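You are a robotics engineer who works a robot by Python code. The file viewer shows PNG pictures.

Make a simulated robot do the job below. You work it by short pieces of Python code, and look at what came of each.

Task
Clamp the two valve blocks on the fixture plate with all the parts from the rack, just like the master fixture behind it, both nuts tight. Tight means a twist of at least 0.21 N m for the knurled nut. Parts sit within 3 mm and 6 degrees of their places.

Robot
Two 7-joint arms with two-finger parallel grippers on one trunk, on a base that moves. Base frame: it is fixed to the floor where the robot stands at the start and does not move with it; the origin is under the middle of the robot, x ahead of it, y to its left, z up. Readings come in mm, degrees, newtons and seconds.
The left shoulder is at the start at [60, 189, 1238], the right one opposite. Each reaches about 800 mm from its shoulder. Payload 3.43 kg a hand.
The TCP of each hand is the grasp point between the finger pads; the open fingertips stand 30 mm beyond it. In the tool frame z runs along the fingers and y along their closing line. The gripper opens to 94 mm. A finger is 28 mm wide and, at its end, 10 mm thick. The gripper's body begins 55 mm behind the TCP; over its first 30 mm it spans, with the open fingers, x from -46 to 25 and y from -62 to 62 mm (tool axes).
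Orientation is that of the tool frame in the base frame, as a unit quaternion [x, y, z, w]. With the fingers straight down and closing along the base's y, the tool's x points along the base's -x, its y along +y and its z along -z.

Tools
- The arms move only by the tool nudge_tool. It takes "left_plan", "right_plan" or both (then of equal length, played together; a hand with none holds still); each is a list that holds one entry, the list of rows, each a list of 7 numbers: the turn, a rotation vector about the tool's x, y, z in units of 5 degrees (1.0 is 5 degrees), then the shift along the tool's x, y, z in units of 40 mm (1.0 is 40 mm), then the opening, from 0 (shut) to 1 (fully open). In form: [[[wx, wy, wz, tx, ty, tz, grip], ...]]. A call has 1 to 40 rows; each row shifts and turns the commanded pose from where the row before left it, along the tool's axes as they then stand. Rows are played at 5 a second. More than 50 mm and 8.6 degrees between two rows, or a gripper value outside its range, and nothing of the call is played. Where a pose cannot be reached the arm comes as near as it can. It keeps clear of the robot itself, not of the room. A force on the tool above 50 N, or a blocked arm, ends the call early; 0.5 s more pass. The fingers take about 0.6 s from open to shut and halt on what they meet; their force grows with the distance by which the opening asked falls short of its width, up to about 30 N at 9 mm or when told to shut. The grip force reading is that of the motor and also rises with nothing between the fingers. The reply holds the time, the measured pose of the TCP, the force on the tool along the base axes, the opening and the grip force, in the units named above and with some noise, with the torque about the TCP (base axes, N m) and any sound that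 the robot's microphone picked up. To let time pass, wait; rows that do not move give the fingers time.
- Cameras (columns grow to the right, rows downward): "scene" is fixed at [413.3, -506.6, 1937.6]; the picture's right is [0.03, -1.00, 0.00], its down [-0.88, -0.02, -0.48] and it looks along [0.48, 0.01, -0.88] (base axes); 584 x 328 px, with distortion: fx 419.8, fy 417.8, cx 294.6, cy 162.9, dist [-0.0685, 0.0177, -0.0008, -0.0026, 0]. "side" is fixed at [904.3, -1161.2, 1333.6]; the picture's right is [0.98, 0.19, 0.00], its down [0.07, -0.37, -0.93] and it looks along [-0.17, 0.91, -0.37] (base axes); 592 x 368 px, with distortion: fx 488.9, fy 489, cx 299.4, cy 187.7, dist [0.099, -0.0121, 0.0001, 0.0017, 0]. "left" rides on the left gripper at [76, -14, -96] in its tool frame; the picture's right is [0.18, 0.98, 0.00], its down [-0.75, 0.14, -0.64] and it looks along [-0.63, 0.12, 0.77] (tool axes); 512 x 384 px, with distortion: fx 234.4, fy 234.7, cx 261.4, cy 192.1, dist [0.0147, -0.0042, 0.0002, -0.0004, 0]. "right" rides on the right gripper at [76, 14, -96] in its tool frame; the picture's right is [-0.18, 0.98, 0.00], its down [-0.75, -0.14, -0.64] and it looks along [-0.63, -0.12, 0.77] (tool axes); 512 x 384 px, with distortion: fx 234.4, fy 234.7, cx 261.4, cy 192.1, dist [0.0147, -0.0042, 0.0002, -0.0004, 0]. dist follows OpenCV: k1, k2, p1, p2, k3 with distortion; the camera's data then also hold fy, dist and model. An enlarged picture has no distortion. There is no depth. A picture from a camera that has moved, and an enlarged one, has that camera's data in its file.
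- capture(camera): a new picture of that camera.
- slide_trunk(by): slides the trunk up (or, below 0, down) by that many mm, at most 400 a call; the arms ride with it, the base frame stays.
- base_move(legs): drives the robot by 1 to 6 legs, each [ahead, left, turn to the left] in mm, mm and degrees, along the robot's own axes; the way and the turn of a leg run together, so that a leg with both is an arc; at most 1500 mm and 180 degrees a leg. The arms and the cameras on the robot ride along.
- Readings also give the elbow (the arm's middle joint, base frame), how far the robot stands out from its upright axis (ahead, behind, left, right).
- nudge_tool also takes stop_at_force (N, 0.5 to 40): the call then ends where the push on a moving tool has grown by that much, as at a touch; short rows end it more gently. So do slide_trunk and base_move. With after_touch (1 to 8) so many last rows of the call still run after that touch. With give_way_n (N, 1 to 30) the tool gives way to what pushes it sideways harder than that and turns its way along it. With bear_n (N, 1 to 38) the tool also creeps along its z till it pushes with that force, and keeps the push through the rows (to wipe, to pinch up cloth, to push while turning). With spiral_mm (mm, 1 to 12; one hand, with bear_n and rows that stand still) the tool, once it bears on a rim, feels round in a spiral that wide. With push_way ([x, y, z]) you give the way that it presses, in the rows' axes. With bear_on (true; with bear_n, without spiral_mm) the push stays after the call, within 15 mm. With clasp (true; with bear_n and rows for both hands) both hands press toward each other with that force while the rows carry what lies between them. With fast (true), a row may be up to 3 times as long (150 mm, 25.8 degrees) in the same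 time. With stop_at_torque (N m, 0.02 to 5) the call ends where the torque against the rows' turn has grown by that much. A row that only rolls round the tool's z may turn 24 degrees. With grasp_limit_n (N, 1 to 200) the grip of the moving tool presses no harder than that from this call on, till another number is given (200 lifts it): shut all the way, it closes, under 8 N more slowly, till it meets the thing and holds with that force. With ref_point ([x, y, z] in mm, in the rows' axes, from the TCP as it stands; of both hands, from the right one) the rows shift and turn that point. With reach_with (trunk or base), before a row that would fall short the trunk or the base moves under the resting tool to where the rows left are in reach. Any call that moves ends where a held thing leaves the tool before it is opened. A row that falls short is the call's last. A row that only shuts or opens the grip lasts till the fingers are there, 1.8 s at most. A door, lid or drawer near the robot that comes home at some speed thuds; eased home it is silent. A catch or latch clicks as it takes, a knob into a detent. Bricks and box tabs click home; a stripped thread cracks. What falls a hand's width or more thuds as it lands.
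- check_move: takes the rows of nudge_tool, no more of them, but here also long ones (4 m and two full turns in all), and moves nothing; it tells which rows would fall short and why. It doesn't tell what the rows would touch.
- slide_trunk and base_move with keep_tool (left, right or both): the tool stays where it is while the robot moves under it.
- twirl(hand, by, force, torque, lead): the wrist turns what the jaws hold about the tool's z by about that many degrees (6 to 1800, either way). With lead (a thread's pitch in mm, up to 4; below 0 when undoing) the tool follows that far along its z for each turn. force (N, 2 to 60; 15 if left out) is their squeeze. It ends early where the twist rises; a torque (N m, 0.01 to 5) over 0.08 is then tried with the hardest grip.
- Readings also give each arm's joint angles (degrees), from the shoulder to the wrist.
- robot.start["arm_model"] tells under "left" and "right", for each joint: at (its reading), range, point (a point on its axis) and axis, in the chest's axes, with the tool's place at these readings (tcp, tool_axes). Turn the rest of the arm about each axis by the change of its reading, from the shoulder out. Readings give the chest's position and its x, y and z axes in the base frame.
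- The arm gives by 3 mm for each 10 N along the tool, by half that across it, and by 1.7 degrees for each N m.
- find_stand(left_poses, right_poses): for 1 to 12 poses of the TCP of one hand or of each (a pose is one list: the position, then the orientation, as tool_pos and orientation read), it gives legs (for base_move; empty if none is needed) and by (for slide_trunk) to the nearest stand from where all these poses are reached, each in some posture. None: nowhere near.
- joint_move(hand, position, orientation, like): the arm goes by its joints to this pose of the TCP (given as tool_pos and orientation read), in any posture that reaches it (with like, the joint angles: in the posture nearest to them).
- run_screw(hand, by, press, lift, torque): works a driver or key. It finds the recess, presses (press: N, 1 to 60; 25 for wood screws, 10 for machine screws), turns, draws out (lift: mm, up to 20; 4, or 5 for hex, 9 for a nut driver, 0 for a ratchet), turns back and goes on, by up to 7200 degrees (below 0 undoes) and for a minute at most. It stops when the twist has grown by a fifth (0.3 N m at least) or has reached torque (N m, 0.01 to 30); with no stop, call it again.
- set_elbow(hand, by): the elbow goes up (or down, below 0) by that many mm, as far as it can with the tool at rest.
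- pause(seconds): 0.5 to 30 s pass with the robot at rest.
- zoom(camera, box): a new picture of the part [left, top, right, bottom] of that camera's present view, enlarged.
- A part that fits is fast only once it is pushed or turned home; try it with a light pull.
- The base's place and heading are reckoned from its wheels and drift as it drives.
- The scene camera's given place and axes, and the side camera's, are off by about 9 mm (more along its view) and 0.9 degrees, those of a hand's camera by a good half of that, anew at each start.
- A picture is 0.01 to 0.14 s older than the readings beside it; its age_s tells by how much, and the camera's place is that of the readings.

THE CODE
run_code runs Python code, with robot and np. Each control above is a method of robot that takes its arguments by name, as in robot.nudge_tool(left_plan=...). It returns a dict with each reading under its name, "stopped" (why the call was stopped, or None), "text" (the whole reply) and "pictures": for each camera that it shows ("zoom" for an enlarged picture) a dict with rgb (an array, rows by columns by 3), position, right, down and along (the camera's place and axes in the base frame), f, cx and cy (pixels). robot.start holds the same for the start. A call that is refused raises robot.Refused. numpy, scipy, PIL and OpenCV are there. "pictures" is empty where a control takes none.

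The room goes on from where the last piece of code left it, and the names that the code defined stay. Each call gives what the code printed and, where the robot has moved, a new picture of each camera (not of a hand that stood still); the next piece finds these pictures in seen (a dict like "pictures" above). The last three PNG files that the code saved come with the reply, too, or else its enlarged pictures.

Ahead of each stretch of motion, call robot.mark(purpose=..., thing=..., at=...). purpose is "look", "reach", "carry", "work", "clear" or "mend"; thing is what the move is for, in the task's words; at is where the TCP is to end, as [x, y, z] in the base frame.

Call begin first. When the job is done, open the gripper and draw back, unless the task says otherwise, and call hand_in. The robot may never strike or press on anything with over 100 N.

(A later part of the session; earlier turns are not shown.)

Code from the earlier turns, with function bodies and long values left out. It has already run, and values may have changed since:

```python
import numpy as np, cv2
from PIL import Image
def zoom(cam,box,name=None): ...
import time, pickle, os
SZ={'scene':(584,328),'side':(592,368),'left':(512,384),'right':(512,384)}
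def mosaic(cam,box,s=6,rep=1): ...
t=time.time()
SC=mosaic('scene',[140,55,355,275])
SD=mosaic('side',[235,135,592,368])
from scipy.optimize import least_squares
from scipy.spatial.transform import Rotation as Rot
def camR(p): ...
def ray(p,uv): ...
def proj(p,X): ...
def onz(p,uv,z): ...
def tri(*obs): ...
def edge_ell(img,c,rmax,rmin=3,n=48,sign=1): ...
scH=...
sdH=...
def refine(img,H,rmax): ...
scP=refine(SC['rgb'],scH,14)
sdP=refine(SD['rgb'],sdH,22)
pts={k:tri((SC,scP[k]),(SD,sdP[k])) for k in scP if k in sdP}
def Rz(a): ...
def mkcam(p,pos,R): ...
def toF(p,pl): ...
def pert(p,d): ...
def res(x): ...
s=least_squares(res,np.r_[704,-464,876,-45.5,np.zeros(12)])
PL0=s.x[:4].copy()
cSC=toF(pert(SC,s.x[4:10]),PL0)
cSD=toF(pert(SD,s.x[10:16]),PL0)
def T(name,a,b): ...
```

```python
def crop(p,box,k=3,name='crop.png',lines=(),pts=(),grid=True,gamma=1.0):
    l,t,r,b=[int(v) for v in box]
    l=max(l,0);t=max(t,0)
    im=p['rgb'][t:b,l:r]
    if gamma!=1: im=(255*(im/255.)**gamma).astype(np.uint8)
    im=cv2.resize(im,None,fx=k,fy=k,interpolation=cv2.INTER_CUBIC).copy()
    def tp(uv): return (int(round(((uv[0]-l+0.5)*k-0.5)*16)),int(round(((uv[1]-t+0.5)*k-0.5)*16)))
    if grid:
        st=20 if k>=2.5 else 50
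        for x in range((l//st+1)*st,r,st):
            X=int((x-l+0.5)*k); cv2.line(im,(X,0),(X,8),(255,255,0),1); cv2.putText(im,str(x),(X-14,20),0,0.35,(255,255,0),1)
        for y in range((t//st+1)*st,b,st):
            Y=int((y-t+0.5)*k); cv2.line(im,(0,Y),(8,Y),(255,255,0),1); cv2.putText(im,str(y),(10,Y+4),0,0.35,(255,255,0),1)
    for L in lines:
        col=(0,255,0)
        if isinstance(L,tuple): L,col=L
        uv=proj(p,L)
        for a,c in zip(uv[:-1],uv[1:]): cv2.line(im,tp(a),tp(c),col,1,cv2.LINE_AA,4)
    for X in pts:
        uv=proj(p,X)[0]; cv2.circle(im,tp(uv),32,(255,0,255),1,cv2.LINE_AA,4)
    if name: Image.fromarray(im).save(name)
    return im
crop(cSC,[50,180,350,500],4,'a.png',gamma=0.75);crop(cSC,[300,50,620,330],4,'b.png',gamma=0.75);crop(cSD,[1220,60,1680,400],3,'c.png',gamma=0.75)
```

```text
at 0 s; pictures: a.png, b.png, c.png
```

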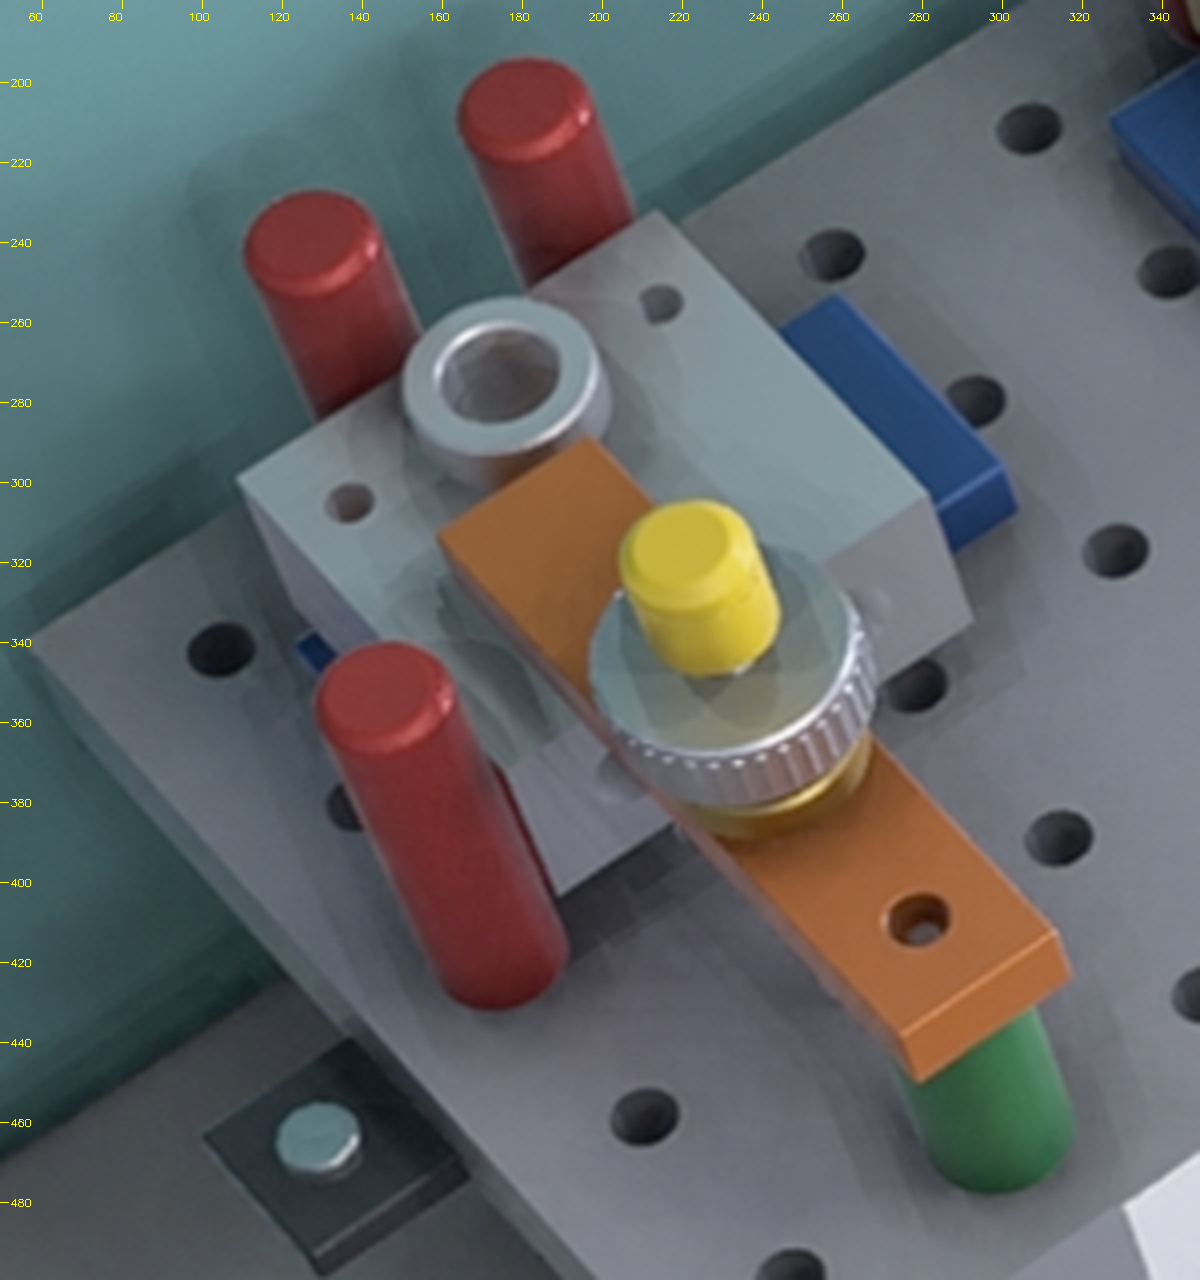

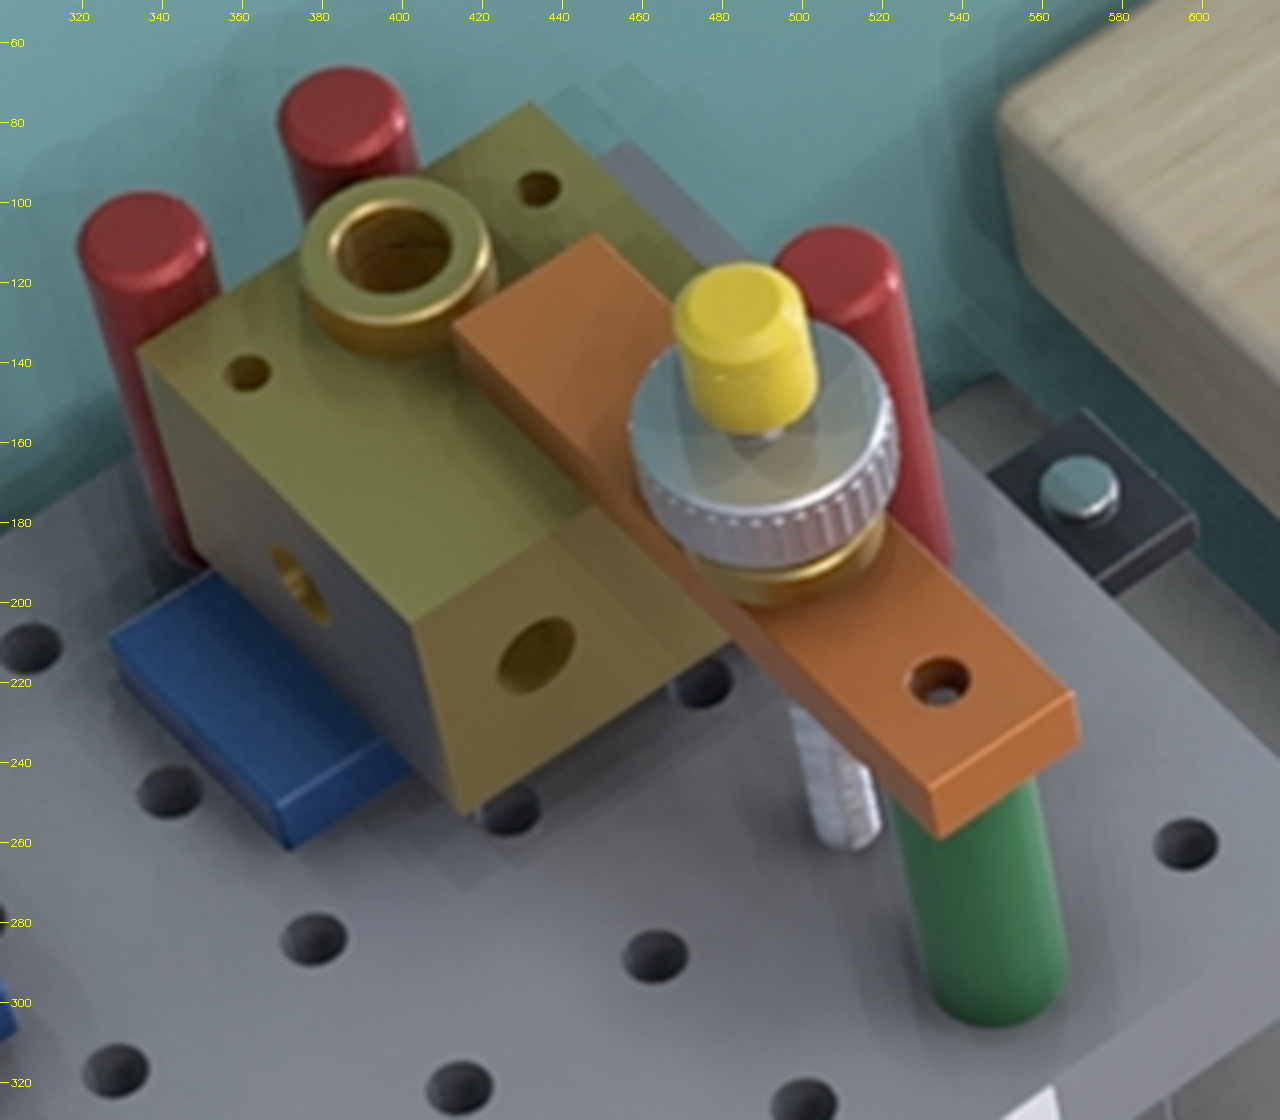

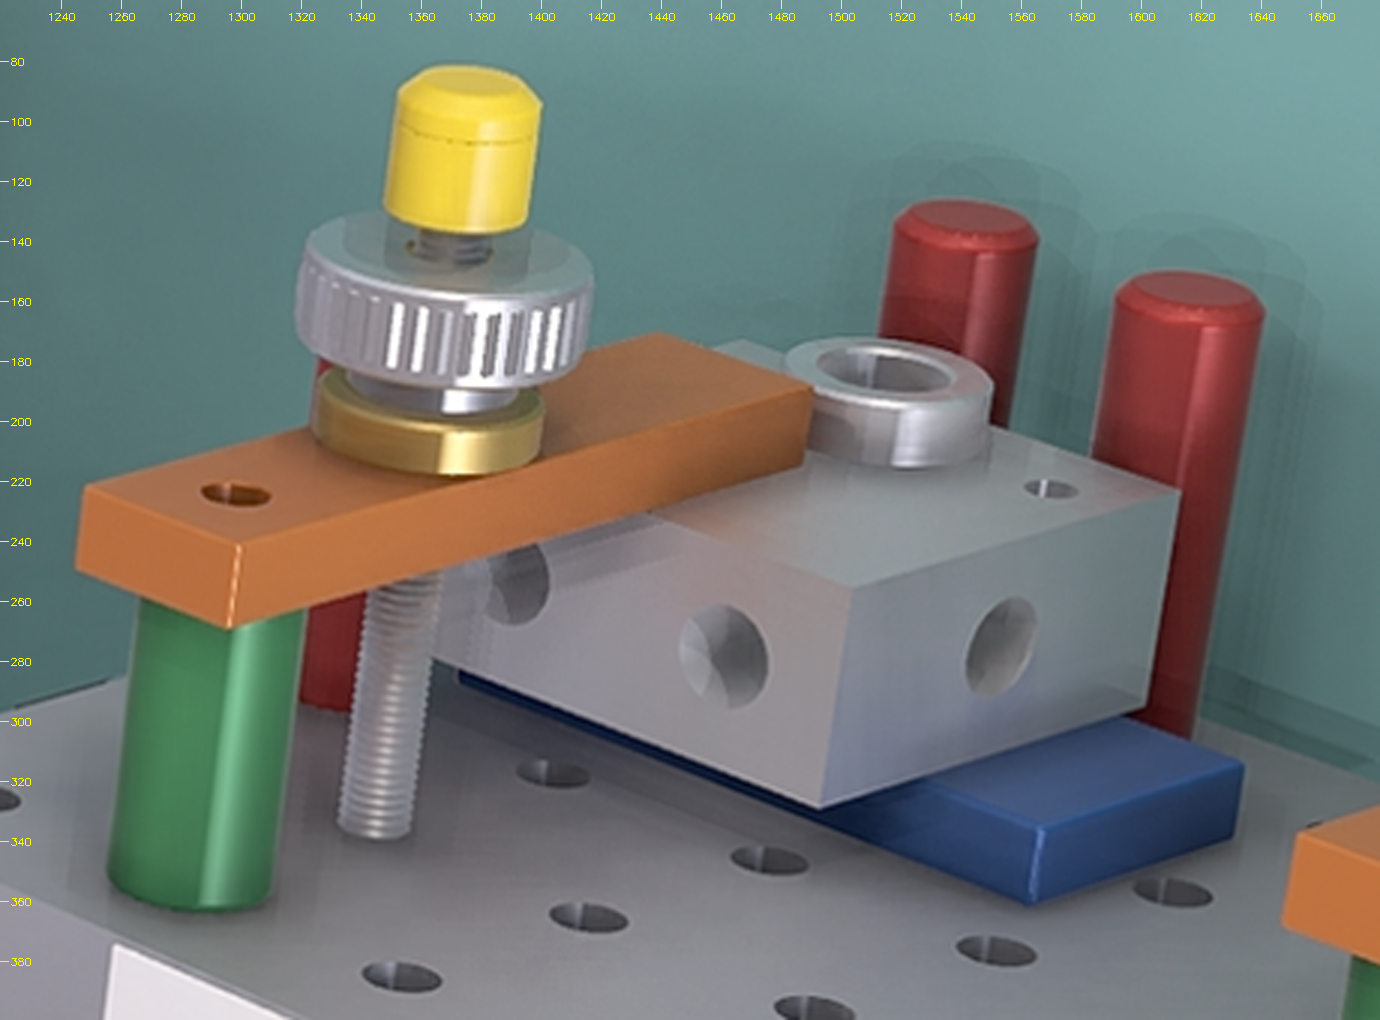

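```python
M0=np.array([0,420,75.2])
def cp(x,y,l,t,k): return ((x+0.5)/k-0.5+l,(y+0.5)/k-0.5+t)
A=lambda x,y:cp(x,y,50,180,4); B=lambda x,y:cp(x,y,300,50,4); C=lambda x,y:cp(x,y,1220,60,3)
def TM(n,a,b):
    X,e=tri((cSC,a),(cSD,b)); print(n,X-M0,round(e,2)); return X
x=TM('silver far right top',A(657,210),C(1181,491));TM('silver near right top',A(928,493),C(852,589));TM('silver far left top',A(237,480),C(742,339));TM('silver near right bot',A(972,621),C(820,808))
TM('par far right',A(838,293),C(1243,763));TM('par near right',A(1005,467),C(1040,828))
print('par far left',onz(cSC,A(297,645),75.2+10)-M0, 'par near-left bottom',onz(cSD,C(460,685),75.2)-M0)
TM('boss',A(500,375),C(886,370));TM('hole',A(660,303),C(1051,489))
TM('strap far right',A(592,436),C(812,387));TM('strap far left',A(438,535),C(660,332));TM('strap near right',A(1058,932),C(238,545));TM('strap near left',A(902,1039),C(85,488))
print('left pin',onz(cSC,A(385,690),130.3)-M0)
TM('brass far right',B(531,101),(2000,316));TM('brass boss',B(392,250),(1884,272));TM('brass hole',B(538,188),(1951,316))
for z in (123,):
    for a in (B(531,101),B(138,350),B(412,623)): print('brass',onz(cSC,a,z)-M0)
print('par',onz(cSC,B(110,638),85.2)-M0,onz(cSC,B(280,808),85.2)-M0,onz(cSD,(1976,443),85.2)-M0)
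print('rack')
T('brass',(331,706),(807,498));T('brass',(437,637),(942,463));T('brass',(503,715),(1059,533));T('brass',(397,786),(917,570));T('brass bot',(409,820),(914,677));T('boss',(430,725),(899,502))
T('silver',(690,460),(1319,848));T('silver',(775,397),(1469,779));T('silver',(850,469),(1637,871));T('silver',(764,532),(1491,937));T('boss',(791,441),(1525,853))
T('parL',(380,876),(630,581));T('parL',(515,773),(868,654));T('parL',(426,923),(713,557));T('parL',(560,820),(783,683))
T('parR',(788,567),(1195,950));T('parR',(832,610),(1289,909))
crop(cSC,[320,620,640,950],4,'a.png',gamma=0.85);crop(cSC,[660,380,1000,680],4,'b.png',gamma=0.85);crop(cSC,[560,570,860,910],4,'c.png',gamma=0.85)
```

```text
silver far right top [ 68.22 112.16  35.87] 0.2
silver near right top [68.32 56.01 35.86] 0.21
silver far left top [  8.26 111.92  35.92] 0.06
silver near right bot [68.2  56.24  9.88] 0.07
par far right [ 84.48 107.7    9.61] 0.28
par near right [84.54 72.48  9.65] 0.17
par far left [  5.31 107.24  10.  ] par near-left bottom [ 6.04 72.43 -0.  ]
boss [38.34 97.79 43.93] 0.11
hole [60.39 99.98 36.16] 0.31
strap far right [40.9  81.56 45.88] 0.2
strap far left [19.46 81.82 45.84] 0.01
strap near right [ 41.04 -12.07  46.09] 0.0
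strap near left [ 19.39 -11.9   45.69] 0.08
left pin [ 0.63 60.35 55.1 ]
brass far right [201.37 111.63  48.37] 0.16
brass boss [171.44  97.81  55.63] 0.33
brass hole [193.46  99.6   48.42] 0.38
brass [201.74 112.26  47.8 ]
brass [142.1  112.23  47.8 ]
brass [142.11  56.29  47.8 ]
par [125.54 107.68  10.  ] [125.77  72.26  10.  ] [206.08 104.64  10.  ]
rack
brass [-39.2  302.08  36.75] 22.24
brass [ 17.96 294.04  68.12] 10.73
brass [ 39.41 287.52  38.85] 20.85
brass [-20.37 298.84   1.91] 10.19
brass bot [-20.65 300.87 -39.59] 10.64
boss [ -1.74 283.13  43.65] 0.01
silver [178.2  308.8   13.96] 22.06
silver [222.5  296.05  57.64] 12.36
silver [254.23 281.26  35.21] 19.44
silver [210.44 299.54 -13.12] 12.97
boss [230.37 296.92  31.85] 0.11
parL [-65.33 240.07   6.39] 13.92
parL [ 19.64 254.48   6.67] 0.02
parL [-51.96 233.07  10.02] 13.51
parL [ 20.08 220.22   7.1 ] 0.57
parR [184.5  243.31   1.95] 13.09
parR [196.64 230.52  13.06] 12.84
at 0 s; pictures: a.png, b.png, c.png
```

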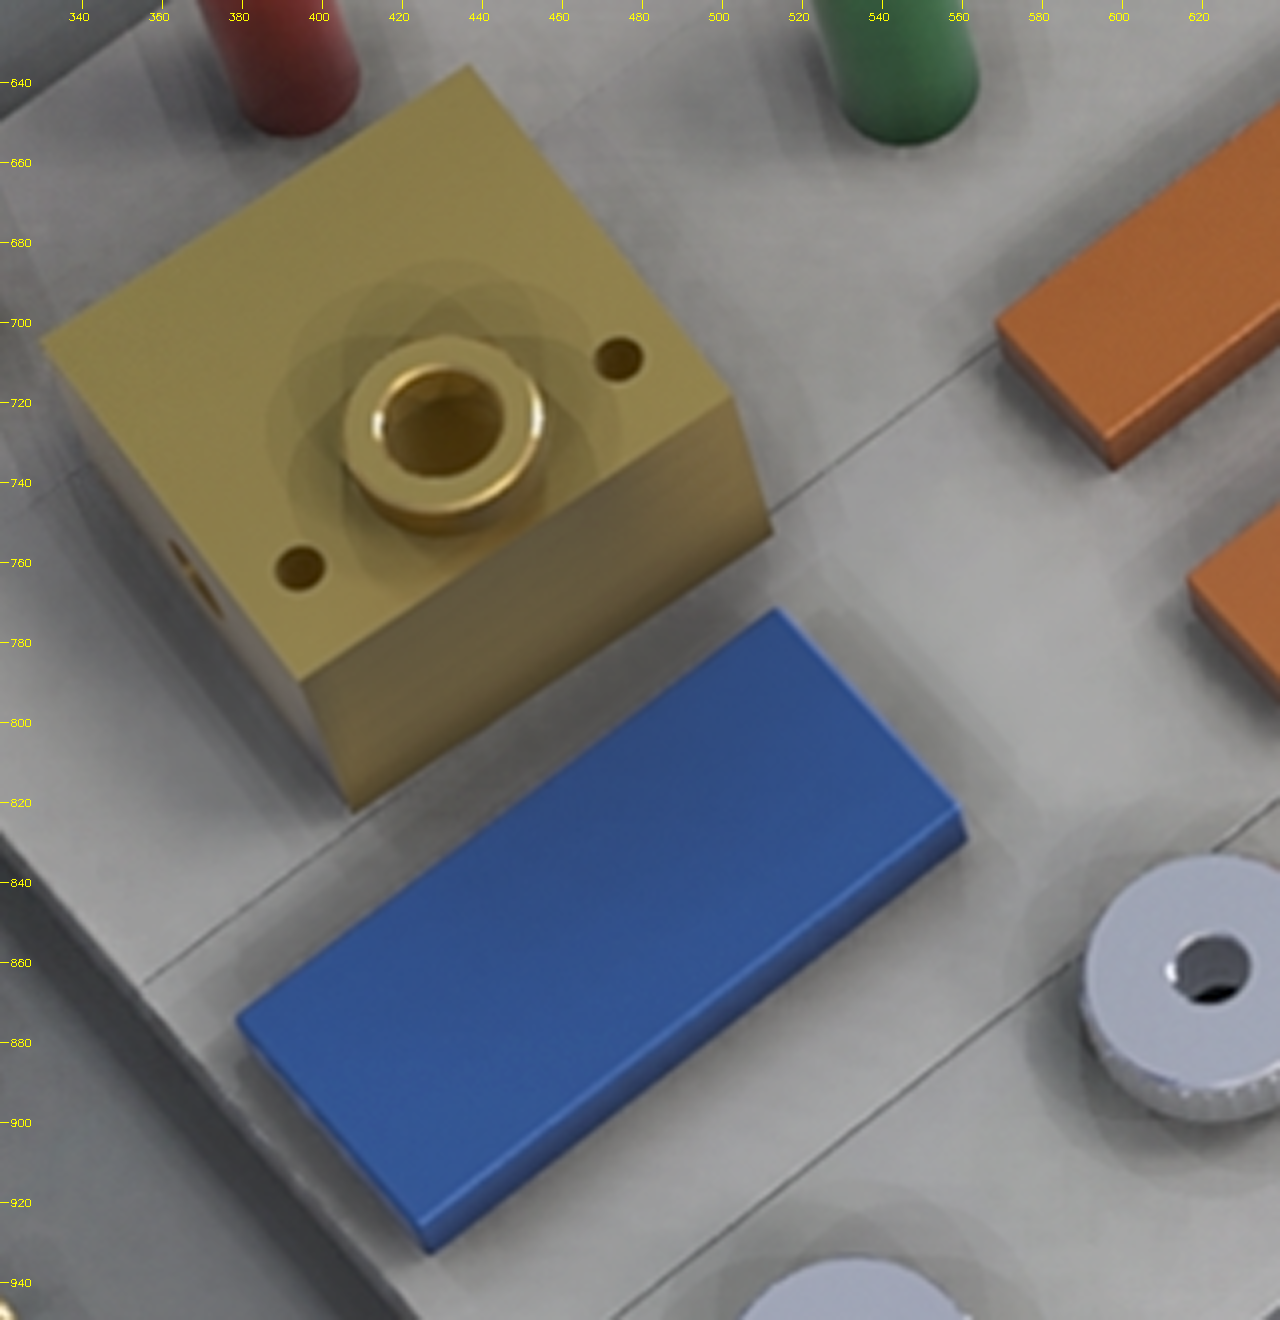

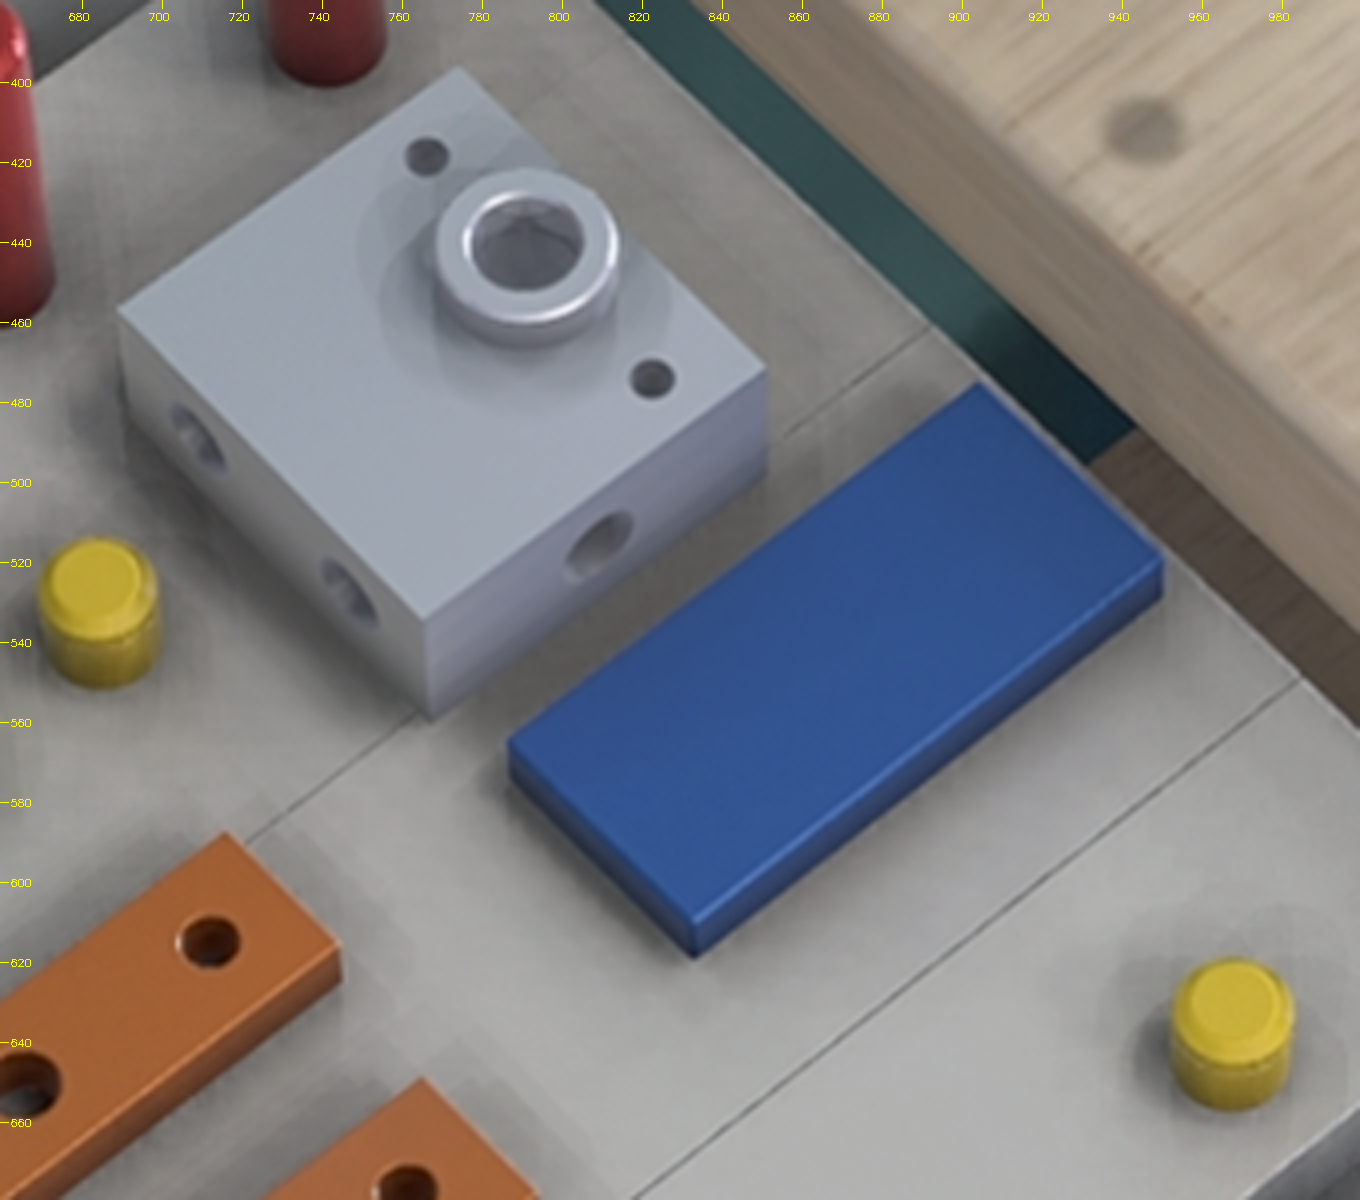

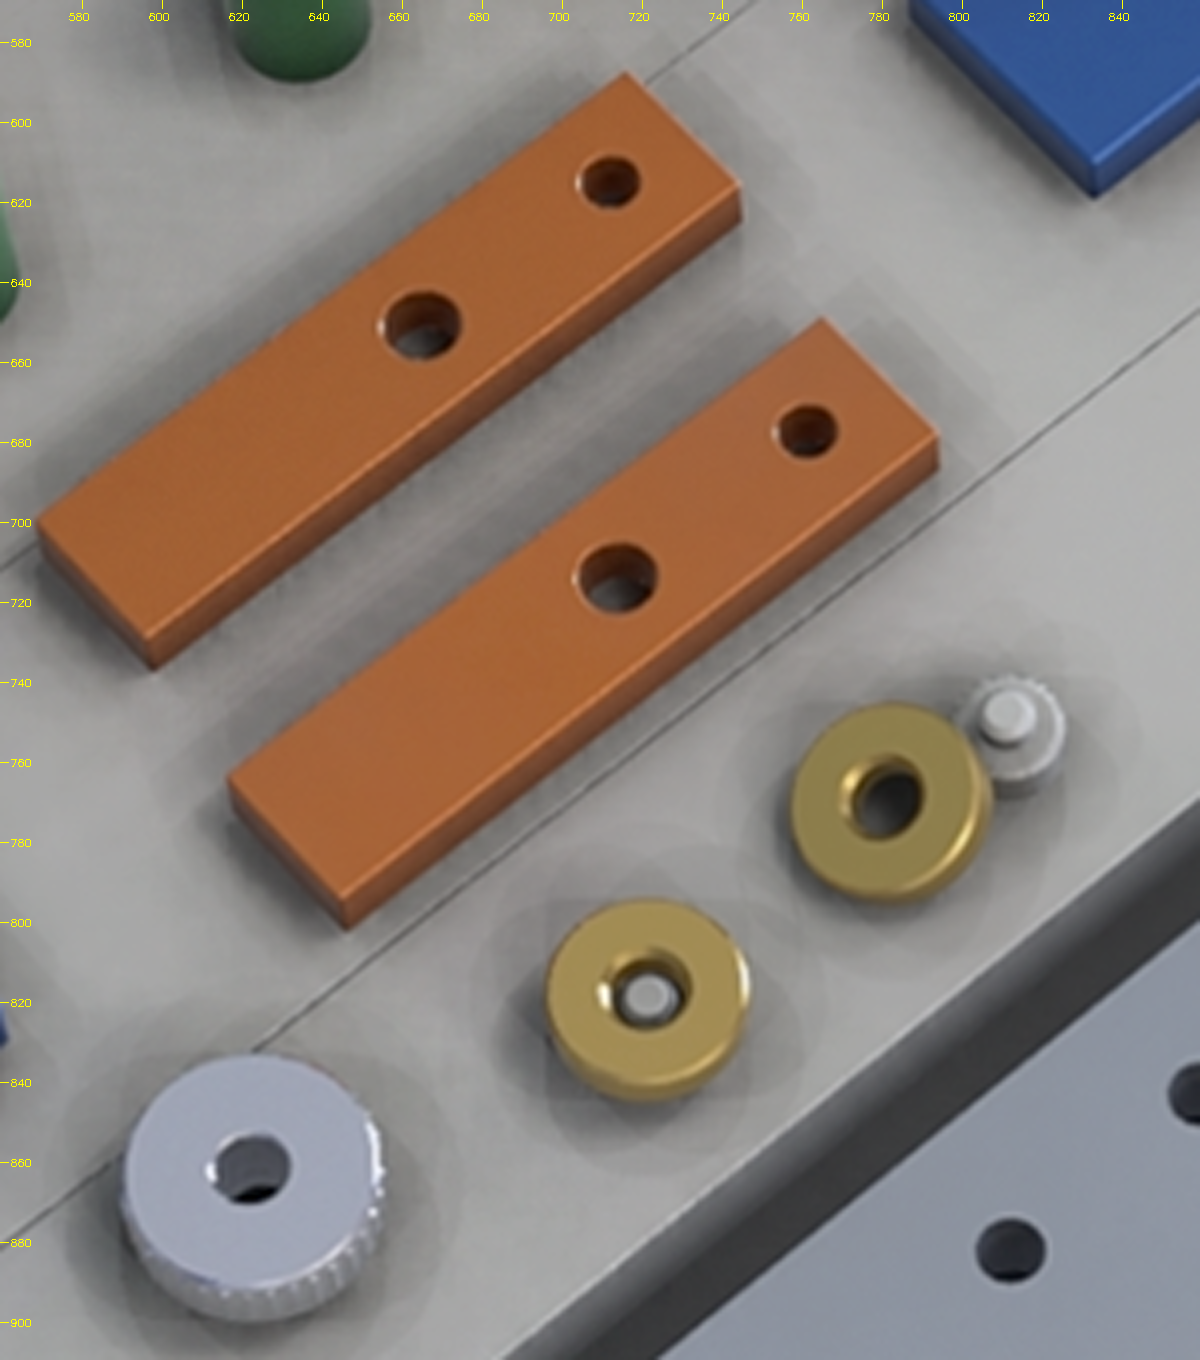

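```python
A=lambda x,y:cp(x,y,320,620,4); B=lambda x,y:cp(x,y,660,380,4); C=lambda x,y:cp(x,y,560,570,4)
def rect(n,p,uv,z):
    P=np.array([onz(p,a,z) for a in uv])[:,:2]; c=P.mean(0)
    e1=((P[1]-P[0])+(P[2]-P[3]))/2; e2=((P[3]-P[0])+(P[2]-P[1]))/2
    print(n,c,'size',np.linalg.norm(e1).round(1),np.linalg.norm(e2).round(1),'ang',np.degrees(np.arctan2(e1[1],e1[0])).round(2),(np.degrees(np.arctan2(e2[1],e2[0]))-90).round(2))
rect('brass',cSC,[A(300,683),A(733,394),A(469,64),A(40,344)],36)
rect('brass',cSD,[(807,498),(917,570),(1059,533),(942,463)],36)
rect('silver',cSC,[B(425,620),B(767,368),B(459,66),B(118,311)],24)
rect('silver',cSD,[(1319,848),(1491,937),(1637,871),(1469,779)],24)
rect('parL',cSC,[A(424,1228),A(960,805),A(777,605),A(234,1020)],8)
rect('parL',cSD,[(629,581),(783,683),(869,654),(712,556)],8)
rect('parR',cSC,[B(694,922),B(1165,557),B(978,380),B(506,741)],8)
rect('strA',cSC,[C(149,640),C(742,186),C(626,70),C(36,520)],8)
rect('strB',cSC,[C(343,901),C(940,436),C(821,316),C(225,780)],8)
print('cap1',onz(cSC,B(98,580),12),'cap2',onz(cSC,B(1233,1000),12))
def circ(c,r,n=40,N=None):
    a=np.linspace(0,2*np.pi,n+1); P=np.c_[r*np.cos(a),r*np.sin(a),0*a]
    if N is not None: P=P@N.T
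    return P+np.array(c,float)
def cyl(x,y,z0,z1,d): return [circ((x,y,z0),d/2),circ((x,y,z1),d/2)]
def box(x,y,z0,z1,a,b,ang=0):
    P=np.array([[-a,-b,0],[a,-b,0],[a,b,0],[-a,b,0],[-a,-b,0]])/2@Rz(ang).T
    lo=P+[x,y,z0]; hi=P+[x,y,z1]
    return [lo,hi]+[np.array([lo[i],hi[i]]) for i in range(4)]
L=[]
for x in (-34.3,21.6,77.4,133.2,189.0,244.9): L+=cyl(x,354.3,-2,53,16)
L+=cyl(77.2,304.8,-2,46,18)+cyl(133,304.9,-2,34,18)+cyl(77.2,304.8,46,52,6)+cyl(133,304.9,34,40,6)
L+=cyl(-34.85,169.8,2,14,30)+cyl(27.6,181.5,2,14,30)+cyl(77,169.4,5,11,24)+cyl(165.06,303.9,-2,12,16)+cyl(230.56,165.4,-2,12,16)
crop(cSD,[480,580,950,980],3,'a.png',lines=L,gamma=0.85);crop(cSD,[950,360,1450,880],2.6,'b.png',lines=L,gamma=0.85);crop(cSD,[700,740,980,980],5,'c.png',gamma=0.85)
```

```text
brass [ -1.05 296.88] size 60.0 55.8 ang -3.29 -3.52
brass [ -0.64 296.36] size 59.2 55.9 ang -4.28 -4.4
silver [216.51 297.2 ] size 55.9 60.1 ang -0.4 -0.55
silver [217.43 296.12] size 54.0 60.8 ang 1.98 0.51
parL [-19.92 237.31] size 79.3 35.2 ang 0.48 0.78
parL [-18.64 236.12] size 80.3 34.5 ang -0.56 -0.52
parR [229.99 237.71] size 79.2 35.1 ang 0.21 0.45
strA [109.37 257.14] size 93.3 21.9 ang 0.3 0.25
strB [104.85 214.76] size 93.5 21.9 ang 0.19 0.68
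cap1 [165.8  304.79  12.  ] cap2 [231.36 166.21  12.  ]
at 0 s; pictures: a.png, b.png, c.png
```

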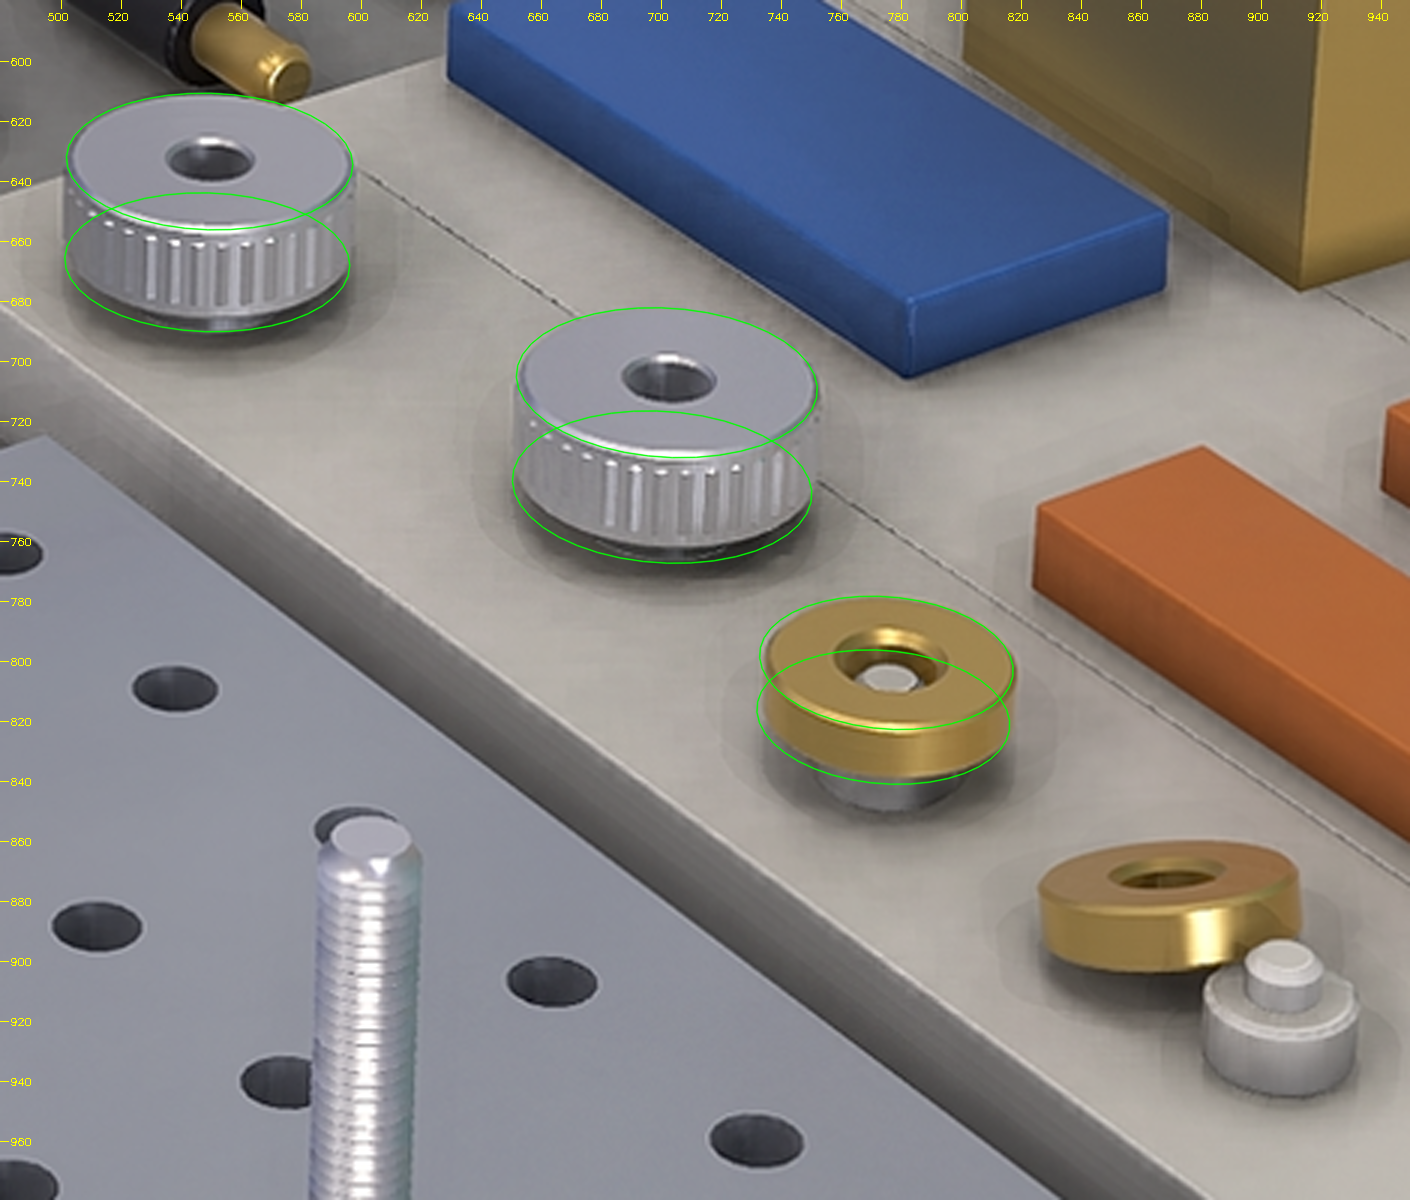

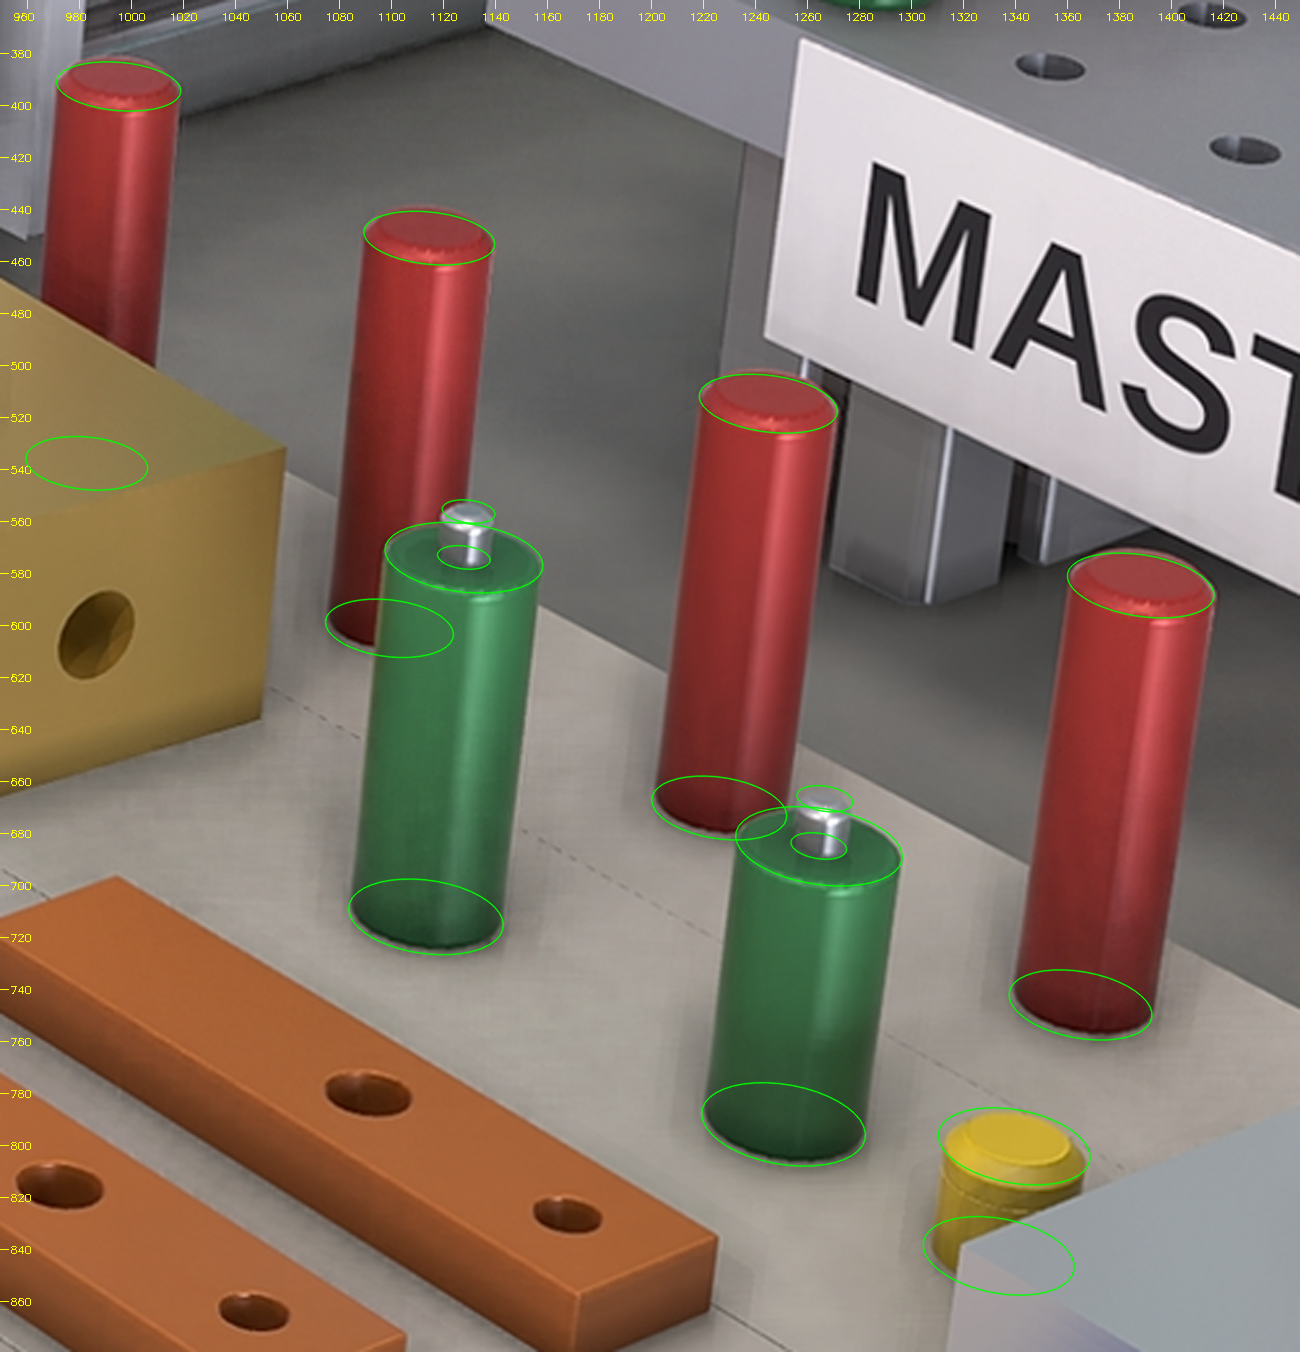

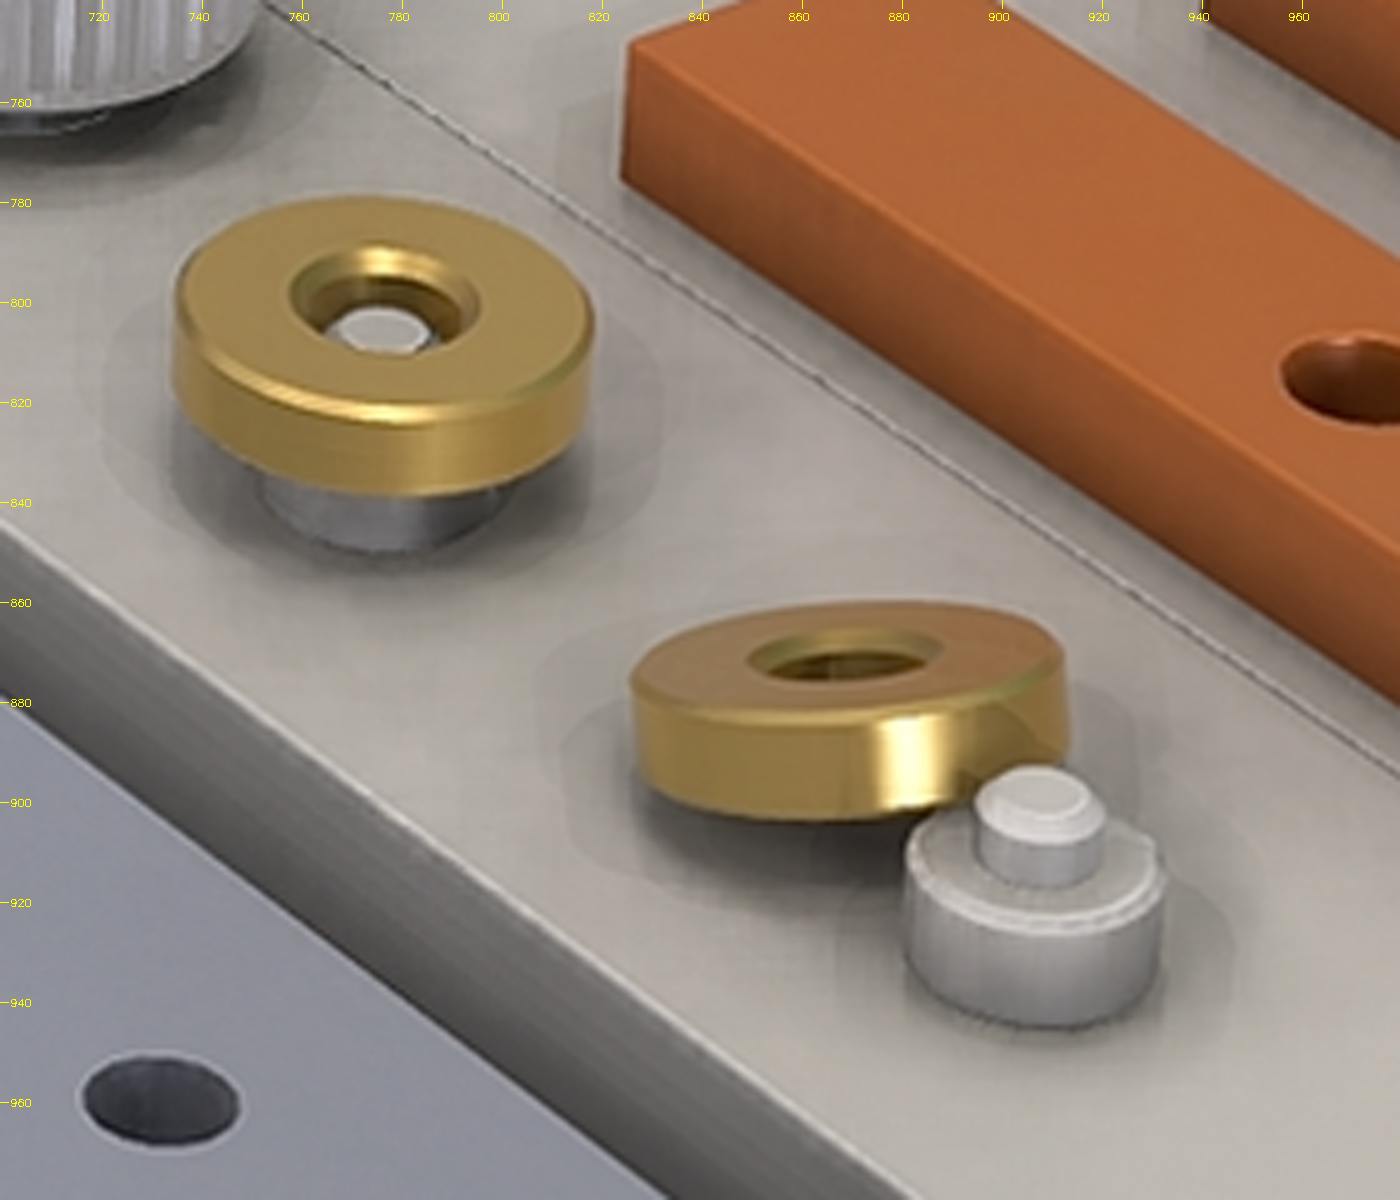

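```python
G=mosaic('side',[0,0,200,110],6); Image.fromarray(G['rgb']).save('a.png')
W1=mosaic('side',[0,0,592,368],2.5); Image.fromarray(W1['rgb']).save('b.png')
W2=mosaic('scene',[0,0,584,328],2.5); Image.fromarray(W2['rgb']).save('c.png')
def like(p,c): return mkcam(p,c['position'],camR(c))
wSD=like(W1,cSD); wSC=like(W2,cSC); gSD=like(G,cSD)
print(W1['rgb'].shape,W2['rgb'].shape,G['rgb'].shape)
```

```text
(929, 1472, 3) (820, 1456, 3) (671, 1187, 3)
at 0 s; pictures: a.png, b.png, c.png
```

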